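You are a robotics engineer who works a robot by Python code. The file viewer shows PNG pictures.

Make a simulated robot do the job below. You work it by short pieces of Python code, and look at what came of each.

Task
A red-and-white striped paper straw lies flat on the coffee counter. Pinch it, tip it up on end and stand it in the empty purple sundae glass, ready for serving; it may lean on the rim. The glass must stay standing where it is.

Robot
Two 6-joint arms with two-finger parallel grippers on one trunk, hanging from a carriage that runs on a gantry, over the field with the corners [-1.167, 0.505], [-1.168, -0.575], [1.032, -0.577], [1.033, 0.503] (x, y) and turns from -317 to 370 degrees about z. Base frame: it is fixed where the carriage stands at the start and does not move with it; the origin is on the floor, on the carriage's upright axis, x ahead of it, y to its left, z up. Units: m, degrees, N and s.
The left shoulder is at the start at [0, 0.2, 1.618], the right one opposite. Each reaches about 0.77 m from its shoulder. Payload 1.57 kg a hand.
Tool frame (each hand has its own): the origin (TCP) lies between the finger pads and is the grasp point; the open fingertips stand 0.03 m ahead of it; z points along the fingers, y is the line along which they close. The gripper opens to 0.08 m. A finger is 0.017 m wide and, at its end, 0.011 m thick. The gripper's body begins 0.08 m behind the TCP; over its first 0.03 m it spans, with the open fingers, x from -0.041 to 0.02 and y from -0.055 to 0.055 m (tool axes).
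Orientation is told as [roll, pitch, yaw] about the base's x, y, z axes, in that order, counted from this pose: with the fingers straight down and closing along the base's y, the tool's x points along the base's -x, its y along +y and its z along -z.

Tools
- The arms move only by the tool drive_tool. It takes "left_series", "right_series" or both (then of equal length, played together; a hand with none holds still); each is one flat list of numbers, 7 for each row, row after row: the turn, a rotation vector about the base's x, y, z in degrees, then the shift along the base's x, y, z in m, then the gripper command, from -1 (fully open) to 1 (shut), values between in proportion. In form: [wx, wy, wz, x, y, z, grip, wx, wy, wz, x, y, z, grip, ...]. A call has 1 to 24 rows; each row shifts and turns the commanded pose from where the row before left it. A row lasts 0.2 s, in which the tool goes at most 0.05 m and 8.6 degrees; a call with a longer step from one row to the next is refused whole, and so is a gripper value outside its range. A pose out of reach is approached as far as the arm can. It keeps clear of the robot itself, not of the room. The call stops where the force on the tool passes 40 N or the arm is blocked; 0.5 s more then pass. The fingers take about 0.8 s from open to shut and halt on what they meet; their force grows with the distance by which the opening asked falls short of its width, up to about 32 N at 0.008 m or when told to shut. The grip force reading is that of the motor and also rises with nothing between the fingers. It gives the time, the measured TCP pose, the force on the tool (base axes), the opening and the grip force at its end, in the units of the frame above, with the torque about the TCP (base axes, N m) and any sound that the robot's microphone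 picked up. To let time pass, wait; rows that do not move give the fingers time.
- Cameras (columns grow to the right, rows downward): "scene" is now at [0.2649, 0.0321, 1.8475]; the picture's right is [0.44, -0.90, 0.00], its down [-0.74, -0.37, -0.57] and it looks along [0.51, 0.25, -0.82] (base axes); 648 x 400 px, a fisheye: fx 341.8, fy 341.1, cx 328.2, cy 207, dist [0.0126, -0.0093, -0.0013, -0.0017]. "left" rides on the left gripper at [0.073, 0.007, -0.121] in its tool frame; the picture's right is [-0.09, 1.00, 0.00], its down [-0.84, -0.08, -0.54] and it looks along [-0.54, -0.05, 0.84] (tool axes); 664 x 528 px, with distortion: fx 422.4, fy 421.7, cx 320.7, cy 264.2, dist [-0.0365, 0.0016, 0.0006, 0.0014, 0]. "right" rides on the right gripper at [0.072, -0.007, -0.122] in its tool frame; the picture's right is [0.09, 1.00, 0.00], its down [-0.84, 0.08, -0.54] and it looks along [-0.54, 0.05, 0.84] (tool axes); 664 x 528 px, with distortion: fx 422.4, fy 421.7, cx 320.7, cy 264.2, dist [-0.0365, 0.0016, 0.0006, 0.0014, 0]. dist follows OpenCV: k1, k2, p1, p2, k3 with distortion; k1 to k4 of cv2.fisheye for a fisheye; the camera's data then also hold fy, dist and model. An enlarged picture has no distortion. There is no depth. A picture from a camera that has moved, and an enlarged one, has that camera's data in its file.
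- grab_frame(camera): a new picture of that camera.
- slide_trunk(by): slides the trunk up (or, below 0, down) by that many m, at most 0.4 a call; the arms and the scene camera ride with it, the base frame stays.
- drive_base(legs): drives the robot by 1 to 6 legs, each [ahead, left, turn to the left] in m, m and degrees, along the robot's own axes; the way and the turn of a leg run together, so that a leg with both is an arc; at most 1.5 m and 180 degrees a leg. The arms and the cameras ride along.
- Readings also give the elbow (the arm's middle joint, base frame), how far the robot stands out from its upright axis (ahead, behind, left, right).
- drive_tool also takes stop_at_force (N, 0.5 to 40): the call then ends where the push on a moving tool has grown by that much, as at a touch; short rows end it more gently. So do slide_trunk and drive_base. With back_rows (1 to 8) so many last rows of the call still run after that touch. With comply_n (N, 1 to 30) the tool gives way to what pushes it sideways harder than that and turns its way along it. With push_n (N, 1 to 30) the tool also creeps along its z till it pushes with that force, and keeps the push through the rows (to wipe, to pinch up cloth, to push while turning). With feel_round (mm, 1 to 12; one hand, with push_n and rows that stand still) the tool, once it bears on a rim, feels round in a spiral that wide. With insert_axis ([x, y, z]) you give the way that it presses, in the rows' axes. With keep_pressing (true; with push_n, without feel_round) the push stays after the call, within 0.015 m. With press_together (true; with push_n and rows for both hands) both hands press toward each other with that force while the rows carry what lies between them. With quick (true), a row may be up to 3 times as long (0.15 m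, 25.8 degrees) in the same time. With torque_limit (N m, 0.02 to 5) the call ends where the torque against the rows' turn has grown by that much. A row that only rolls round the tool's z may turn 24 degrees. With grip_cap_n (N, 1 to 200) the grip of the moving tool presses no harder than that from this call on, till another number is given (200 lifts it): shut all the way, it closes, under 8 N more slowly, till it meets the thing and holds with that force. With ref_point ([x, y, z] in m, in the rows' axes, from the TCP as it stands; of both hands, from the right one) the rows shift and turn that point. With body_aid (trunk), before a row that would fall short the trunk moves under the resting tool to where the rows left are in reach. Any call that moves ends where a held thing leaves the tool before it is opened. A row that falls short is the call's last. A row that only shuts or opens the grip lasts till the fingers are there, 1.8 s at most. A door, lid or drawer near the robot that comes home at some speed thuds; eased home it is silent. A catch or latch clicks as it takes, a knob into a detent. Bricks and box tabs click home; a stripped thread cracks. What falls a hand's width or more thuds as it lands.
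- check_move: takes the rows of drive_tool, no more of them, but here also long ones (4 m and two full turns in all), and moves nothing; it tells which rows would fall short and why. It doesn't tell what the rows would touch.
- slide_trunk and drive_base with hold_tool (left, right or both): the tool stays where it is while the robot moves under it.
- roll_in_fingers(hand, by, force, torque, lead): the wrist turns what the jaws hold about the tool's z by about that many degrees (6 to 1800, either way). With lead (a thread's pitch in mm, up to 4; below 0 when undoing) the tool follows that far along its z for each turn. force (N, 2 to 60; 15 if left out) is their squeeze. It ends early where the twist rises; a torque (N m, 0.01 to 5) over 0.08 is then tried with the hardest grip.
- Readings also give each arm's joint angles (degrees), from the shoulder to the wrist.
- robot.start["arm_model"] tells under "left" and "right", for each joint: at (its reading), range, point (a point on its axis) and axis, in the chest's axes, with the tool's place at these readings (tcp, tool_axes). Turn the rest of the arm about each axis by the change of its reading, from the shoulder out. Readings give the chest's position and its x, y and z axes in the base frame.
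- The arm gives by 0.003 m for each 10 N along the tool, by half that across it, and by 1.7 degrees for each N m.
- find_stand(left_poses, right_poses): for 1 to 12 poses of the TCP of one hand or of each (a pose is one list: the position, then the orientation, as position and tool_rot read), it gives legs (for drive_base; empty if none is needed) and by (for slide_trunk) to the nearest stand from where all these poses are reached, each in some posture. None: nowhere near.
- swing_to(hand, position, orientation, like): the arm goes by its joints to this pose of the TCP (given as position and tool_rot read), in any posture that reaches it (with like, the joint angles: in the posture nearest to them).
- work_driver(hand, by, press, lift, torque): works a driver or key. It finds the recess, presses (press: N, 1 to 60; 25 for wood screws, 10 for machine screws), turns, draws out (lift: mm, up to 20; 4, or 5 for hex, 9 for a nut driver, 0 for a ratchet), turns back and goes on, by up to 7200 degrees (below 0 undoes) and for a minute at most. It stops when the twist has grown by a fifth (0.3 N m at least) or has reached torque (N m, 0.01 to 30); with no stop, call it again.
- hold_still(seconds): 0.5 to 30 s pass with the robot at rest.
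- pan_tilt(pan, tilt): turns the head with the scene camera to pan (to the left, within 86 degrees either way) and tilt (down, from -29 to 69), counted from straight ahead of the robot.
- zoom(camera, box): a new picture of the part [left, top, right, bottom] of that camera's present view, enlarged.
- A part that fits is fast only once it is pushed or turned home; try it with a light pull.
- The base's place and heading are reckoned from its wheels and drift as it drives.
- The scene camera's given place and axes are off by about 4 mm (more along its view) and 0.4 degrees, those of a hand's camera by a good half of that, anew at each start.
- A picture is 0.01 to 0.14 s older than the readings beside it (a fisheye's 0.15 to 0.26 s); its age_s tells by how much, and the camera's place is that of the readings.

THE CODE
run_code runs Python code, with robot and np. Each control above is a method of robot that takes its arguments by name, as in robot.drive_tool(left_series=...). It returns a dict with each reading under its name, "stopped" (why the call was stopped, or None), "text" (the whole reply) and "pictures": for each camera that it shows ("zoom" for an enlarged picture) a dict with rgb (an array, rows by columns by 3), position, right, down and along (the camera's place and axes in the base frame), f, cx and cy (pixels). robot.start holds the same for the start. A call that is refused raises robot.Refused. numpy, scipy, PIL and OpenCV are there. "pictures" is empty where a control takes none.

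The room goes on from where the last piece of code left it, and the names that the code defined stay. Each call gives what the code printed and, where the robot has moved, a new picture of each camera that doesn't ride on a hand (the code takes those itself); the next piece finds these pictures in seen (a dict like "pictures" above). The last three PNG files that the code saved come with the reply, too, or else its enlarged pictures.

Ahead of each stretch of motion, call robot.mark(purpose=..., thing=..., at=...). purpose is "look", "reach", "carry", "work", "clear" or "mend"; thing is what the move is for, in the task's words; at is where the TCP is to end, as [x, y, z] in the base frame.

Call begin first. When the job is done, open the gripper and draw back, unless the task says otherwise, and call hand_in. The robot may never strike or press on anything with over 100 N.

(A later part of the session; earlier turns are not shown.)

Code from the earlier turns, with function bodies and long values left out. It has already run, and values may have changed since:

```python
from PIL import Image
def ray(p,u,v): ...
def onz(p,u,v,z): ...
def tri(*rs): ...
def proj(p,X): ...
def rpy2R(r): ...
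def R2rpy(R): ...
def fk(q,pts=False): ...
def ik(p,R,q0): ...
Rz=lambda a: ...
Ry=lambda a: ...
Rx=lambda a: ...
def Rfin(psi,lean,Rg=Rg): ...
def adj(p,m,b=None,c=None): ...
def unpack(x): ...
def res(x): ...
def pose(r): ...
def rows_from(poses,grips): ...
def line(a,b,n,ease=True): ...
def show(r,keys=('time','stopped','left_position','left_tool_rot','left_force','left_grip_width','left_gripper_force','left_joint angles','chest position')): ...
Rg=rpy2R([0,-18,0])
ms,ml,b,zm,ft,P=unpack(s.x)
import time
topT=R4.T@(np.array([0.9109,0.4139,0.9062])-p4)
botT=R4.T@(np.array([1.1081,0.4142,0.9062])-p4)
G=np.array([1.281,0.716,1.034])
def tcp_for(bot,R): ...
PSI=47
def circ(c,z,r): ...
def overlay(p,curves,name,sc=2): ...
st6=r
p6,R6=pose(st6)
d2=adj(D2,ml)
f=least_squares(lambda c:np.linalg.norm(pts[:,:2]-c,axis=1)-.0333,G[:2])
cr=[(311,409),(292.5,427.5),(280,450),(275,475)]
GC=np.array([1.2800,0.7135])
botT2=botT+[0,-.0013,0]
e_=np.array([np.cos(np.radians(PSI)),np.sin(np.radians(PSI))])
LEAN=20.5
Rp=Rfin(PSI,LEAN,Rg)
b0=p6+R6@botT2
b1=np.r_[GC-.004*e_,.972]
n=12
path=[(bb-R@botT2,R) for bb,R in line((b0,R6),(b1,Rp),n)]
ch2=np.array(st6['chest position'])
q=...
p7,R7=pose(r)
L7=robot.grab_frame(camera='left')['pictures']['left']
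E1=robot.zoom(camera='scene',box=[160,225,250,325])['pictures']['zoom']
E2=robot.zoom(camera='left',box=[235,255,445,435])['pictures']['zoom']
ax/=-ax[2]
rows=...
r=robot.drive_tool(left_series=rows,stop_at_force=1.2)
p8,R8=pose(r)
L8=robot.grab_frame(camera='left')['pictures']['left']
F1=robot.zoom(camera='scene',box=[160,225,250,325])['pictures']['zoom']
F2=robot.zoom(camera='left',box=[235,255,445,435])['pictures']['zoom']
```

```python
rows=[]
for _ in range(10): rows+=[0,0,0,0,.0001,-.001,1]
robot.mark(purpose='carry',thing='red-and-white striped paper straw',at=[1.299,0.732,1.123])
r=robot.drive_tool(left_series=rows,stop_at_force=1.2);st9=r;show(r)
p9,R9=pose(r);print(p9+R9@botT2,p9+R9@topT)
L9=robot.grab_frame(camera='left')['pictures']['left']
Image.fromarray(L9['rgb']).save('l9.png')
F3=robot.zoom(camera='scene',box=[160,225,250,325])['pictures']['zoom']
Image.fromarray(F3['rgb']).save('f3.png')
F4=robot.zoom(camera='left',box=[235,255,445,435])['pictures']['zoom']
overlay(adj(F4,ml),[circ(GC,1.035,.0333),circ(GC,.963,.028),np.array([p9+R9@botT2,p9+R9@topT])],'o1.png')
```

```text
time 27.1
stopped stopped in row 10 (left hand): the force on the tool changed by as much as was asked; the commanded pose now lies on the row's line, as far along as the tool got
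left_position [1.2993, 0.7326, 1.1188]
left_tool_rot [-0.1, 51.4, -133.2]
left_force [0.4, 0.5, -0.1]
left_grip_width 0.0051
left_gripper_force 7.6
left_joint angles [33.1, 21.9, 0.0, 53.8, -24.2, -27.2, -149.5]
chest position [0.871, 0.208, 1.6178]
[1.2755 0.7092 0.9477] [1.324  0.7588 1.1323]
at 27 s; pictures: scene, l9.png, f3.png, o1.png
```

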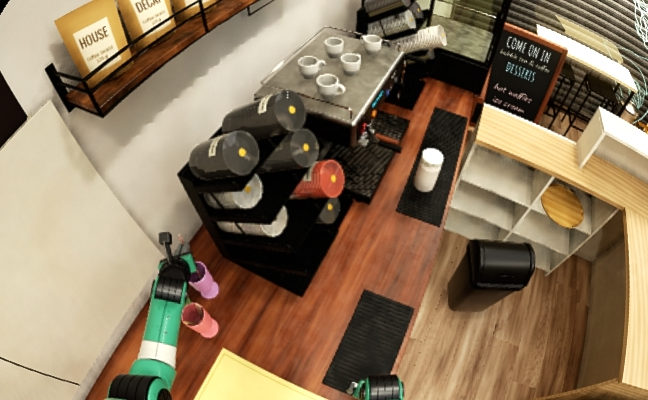

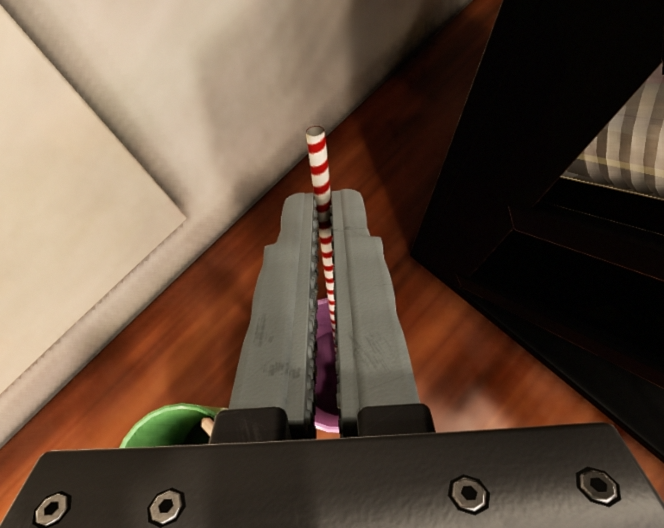

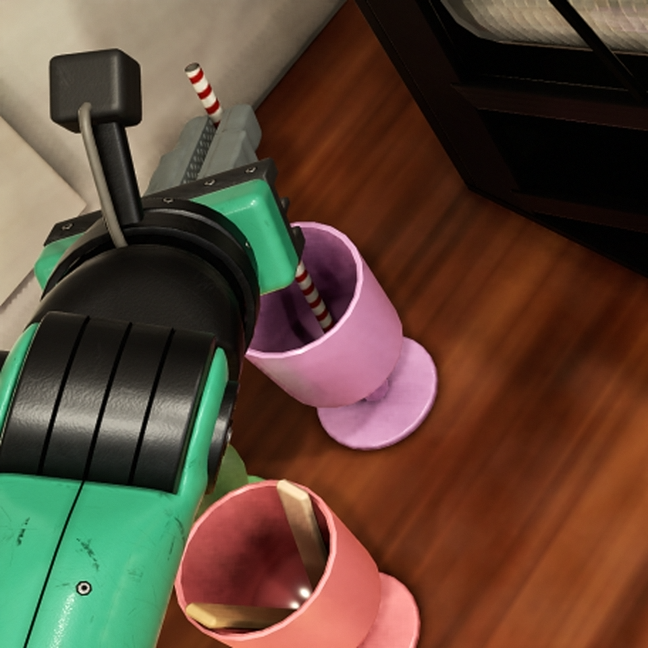

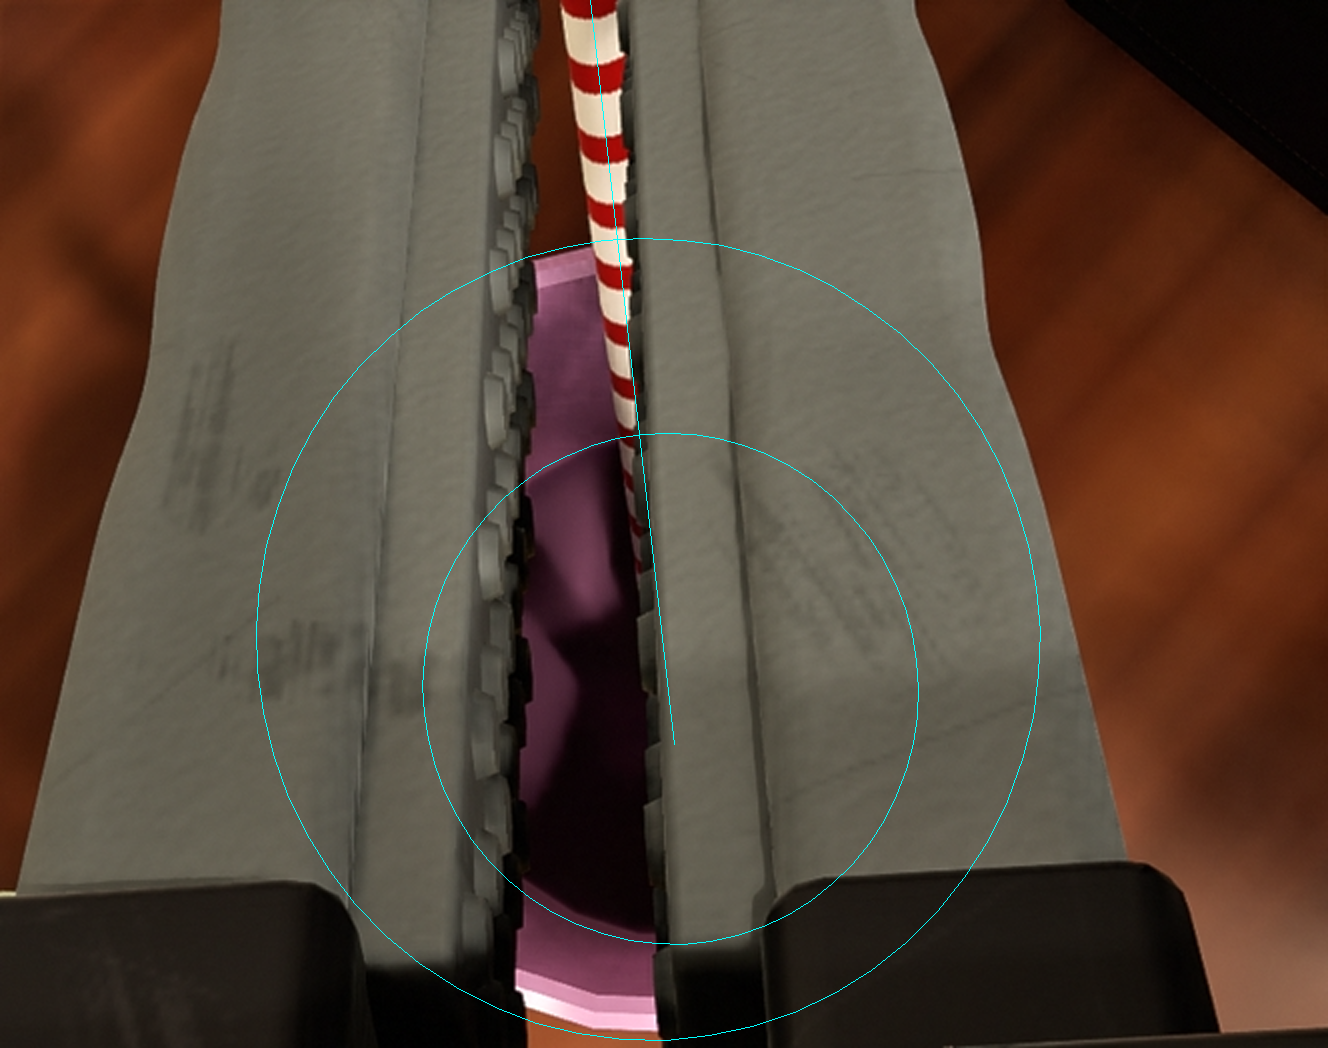

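```python
pe=p9-R9[:,2]*.14
back=rows_from(line((p9,R9),(pe,Rfin(PSI,10,Rg)),7),[0]*7)
print(robot.check_move(left_series=back)['text'],pe)
robot.mark(purpose='clear',thing='red-and-white striped paper straw',at=[float(v) for v in pe])
r=robot.drive_tool(left_series=[0,0,0,0,0,0,0]);st10=r;show(r)
L10=robot.grab_frame(camera='left')['pictures']['left']
Image.fromarray(L10['rgb']).save('l10.png')
F5=robot.zoom(camera='scene',box=[160,225,250,325])['pictures']['zoom']
Image.fromarray(F5['rgb']).save('f5.png')
```

```text
every row is in reach [1.2246 0.6527 1.2061]
time 27.9
stopped None
left_position [1.2993, 0.7326, 1.1188]
left_tool_rot [-0.1, 51.4, -133.2]
left_force [0.1, -0.1, 0.0]
left_grip_width 0.0401
left_gripper_force 0.0
left_joint angles [33.1, 21.9, 0.0, 53.8, -24.2, -27.2, -149.4]
chest position [0.871, 0.208, 1.6178]
at 28 s; pictures: scene, l10.png, f5.png
```

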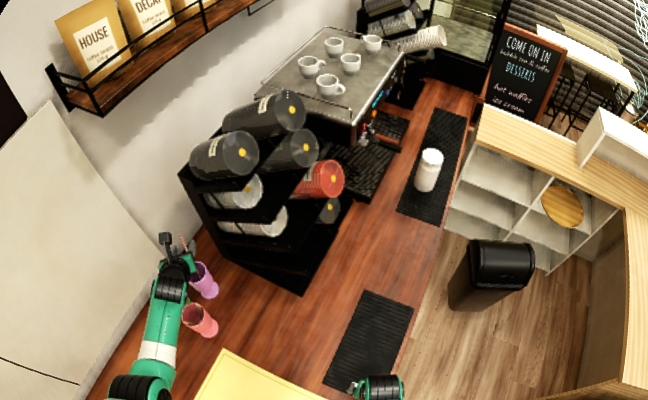

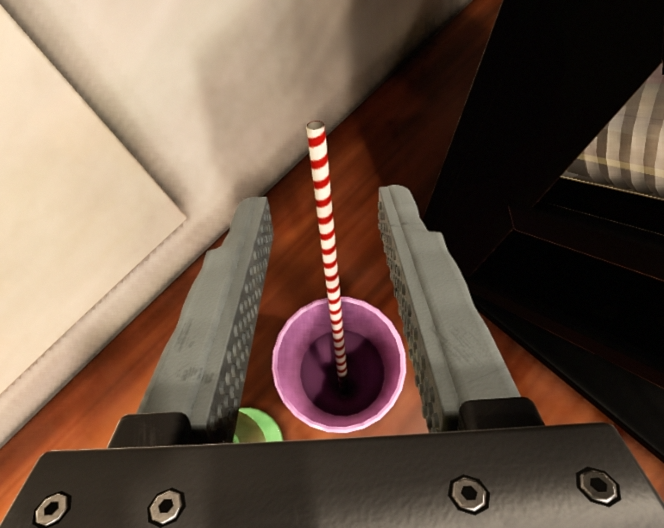

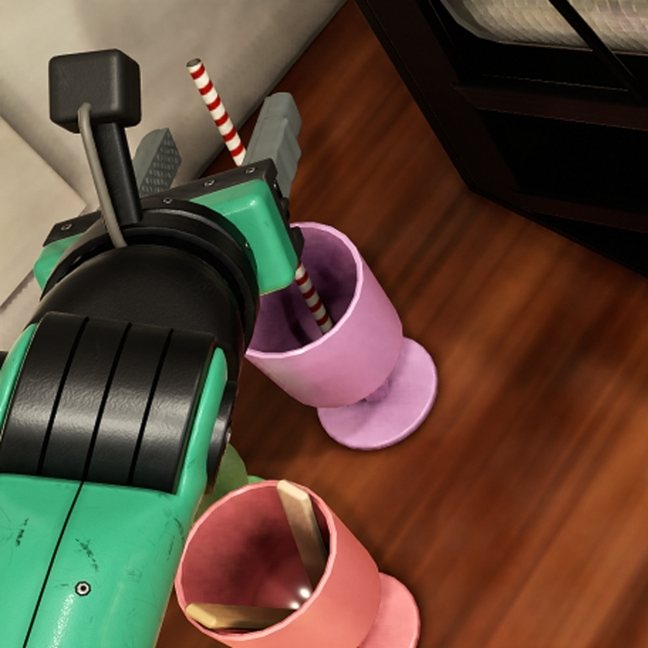

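```python
pe=p9-R9[:,2]*.16
back=rows_from(line((p9,R9),(pe,Rfin(PSI,8,Rg)),7),[-.3,-.6,-1,-1,-1,-1,-1])
c=robot.check_move(left_series=back)['text'];print(c)
if c.startswith('every row'):
    robot.mark(purpose='clear',thing='red-and-white striped paper straw',at=[float(v) for v in pe])
    r=robot.drive_tool(left_series=back);show(r)
    K1=robot.grab_frame(camera='left')['pictures']['left']
    time.sleep(2.5)
    K2=robot.grab_frame(camera='left')['pictures']['left']
    Image.fromarray(np.hstack([K1['rgb'],K2['rgb']])).save('k.png')
    F6=robot.zoom(camera='scene',box=[150,220,260,345])['pictures']['zoom']
    overlay(adj(F6,ms),[circ(c_,1.035,.0333) for c_ in (G,[1.1893,.7346],[1.1795,.6498])],'f6.png')
```

```text
every row is in reach
time 29.8
stopped None
left_position [1.2144, 0.6403, 1.2184]
left_tool_rot [0.2, 63.9, -133.0]
left_force [0.5, 0.7, 0.1]
left_grip_width 0.08
left_gripper_force 0.1
left_joint angles [23.1, -9.5, 0.0, 108.3, -33.2, -42.0, -142.9]
chest position [0.8709, 0.208, 1.6178]
at 30 s; pictures: scene, k.png, f6.png
```

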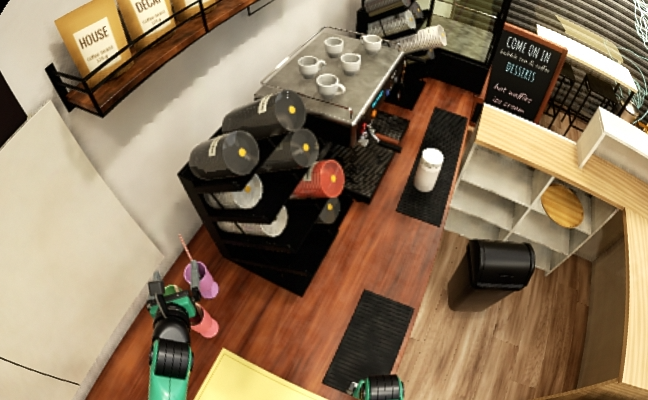

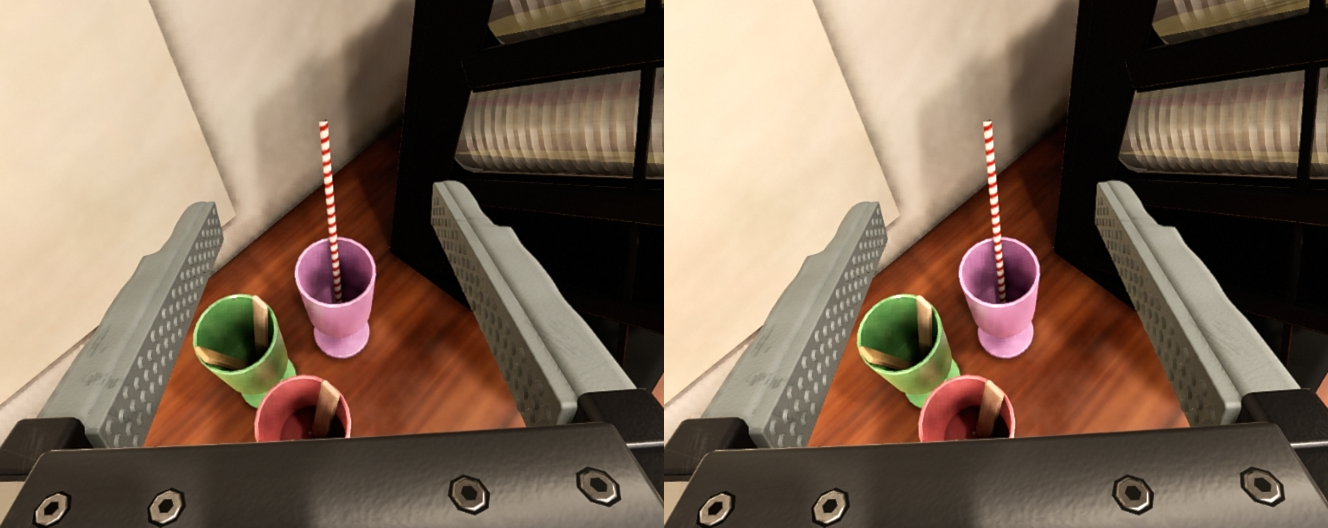

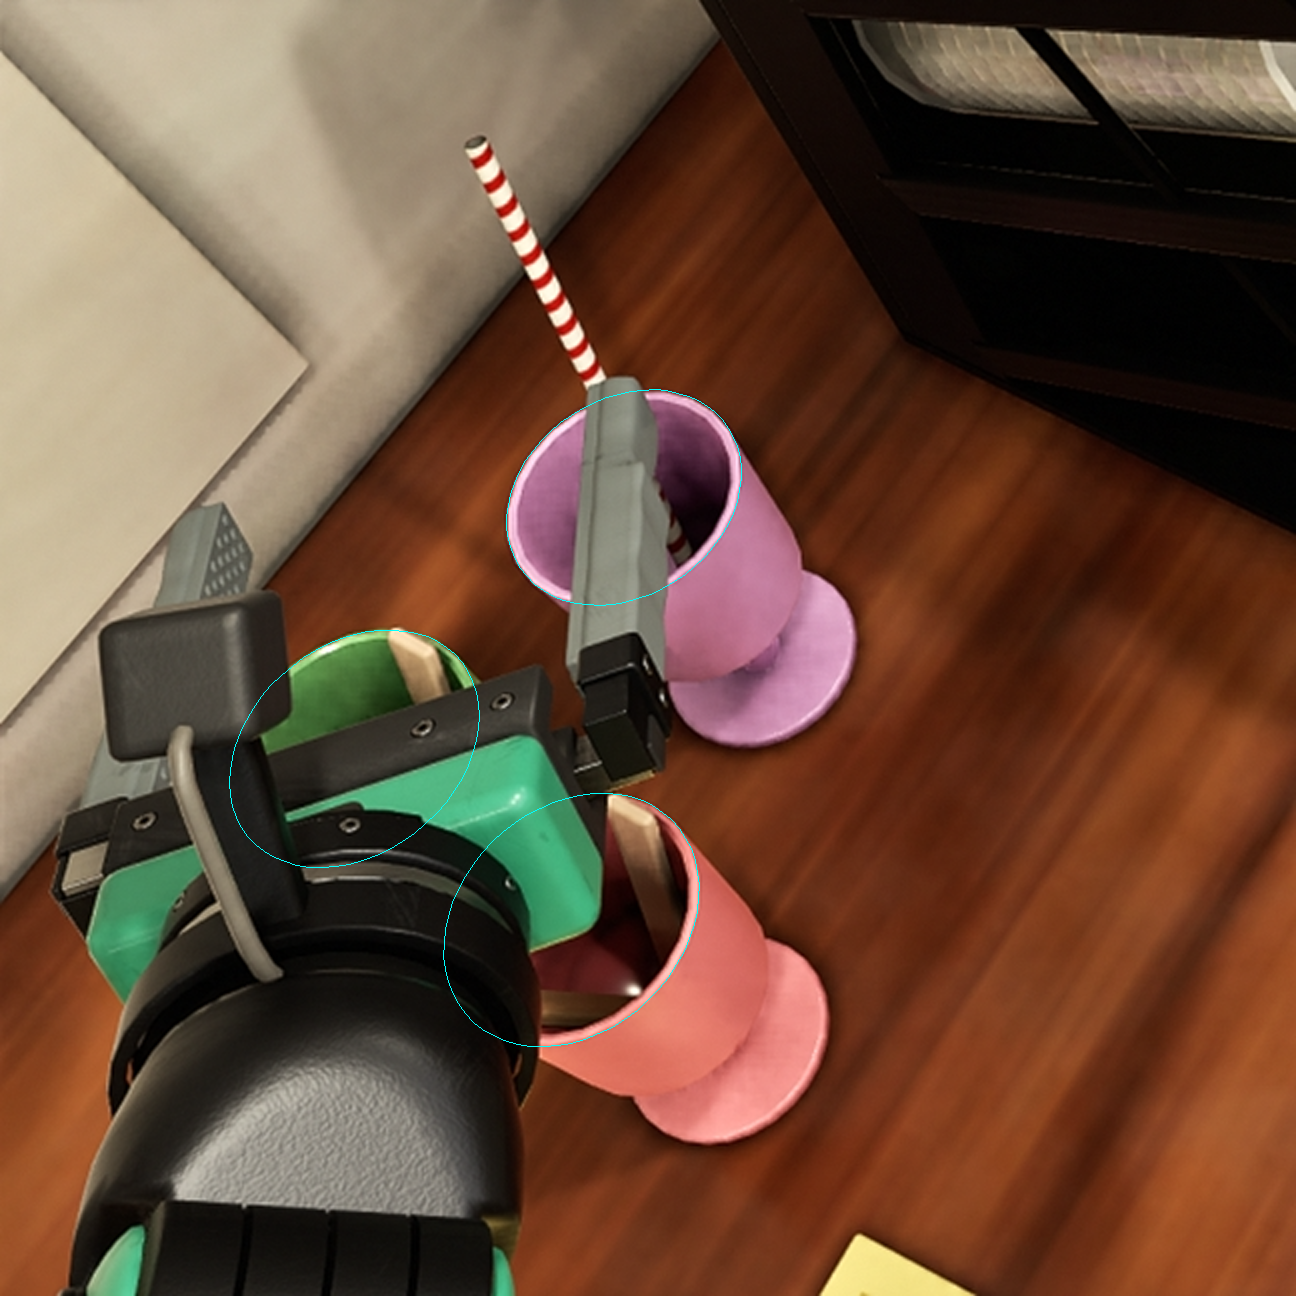

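Request:
hand_in()

```text
Handed in.
```

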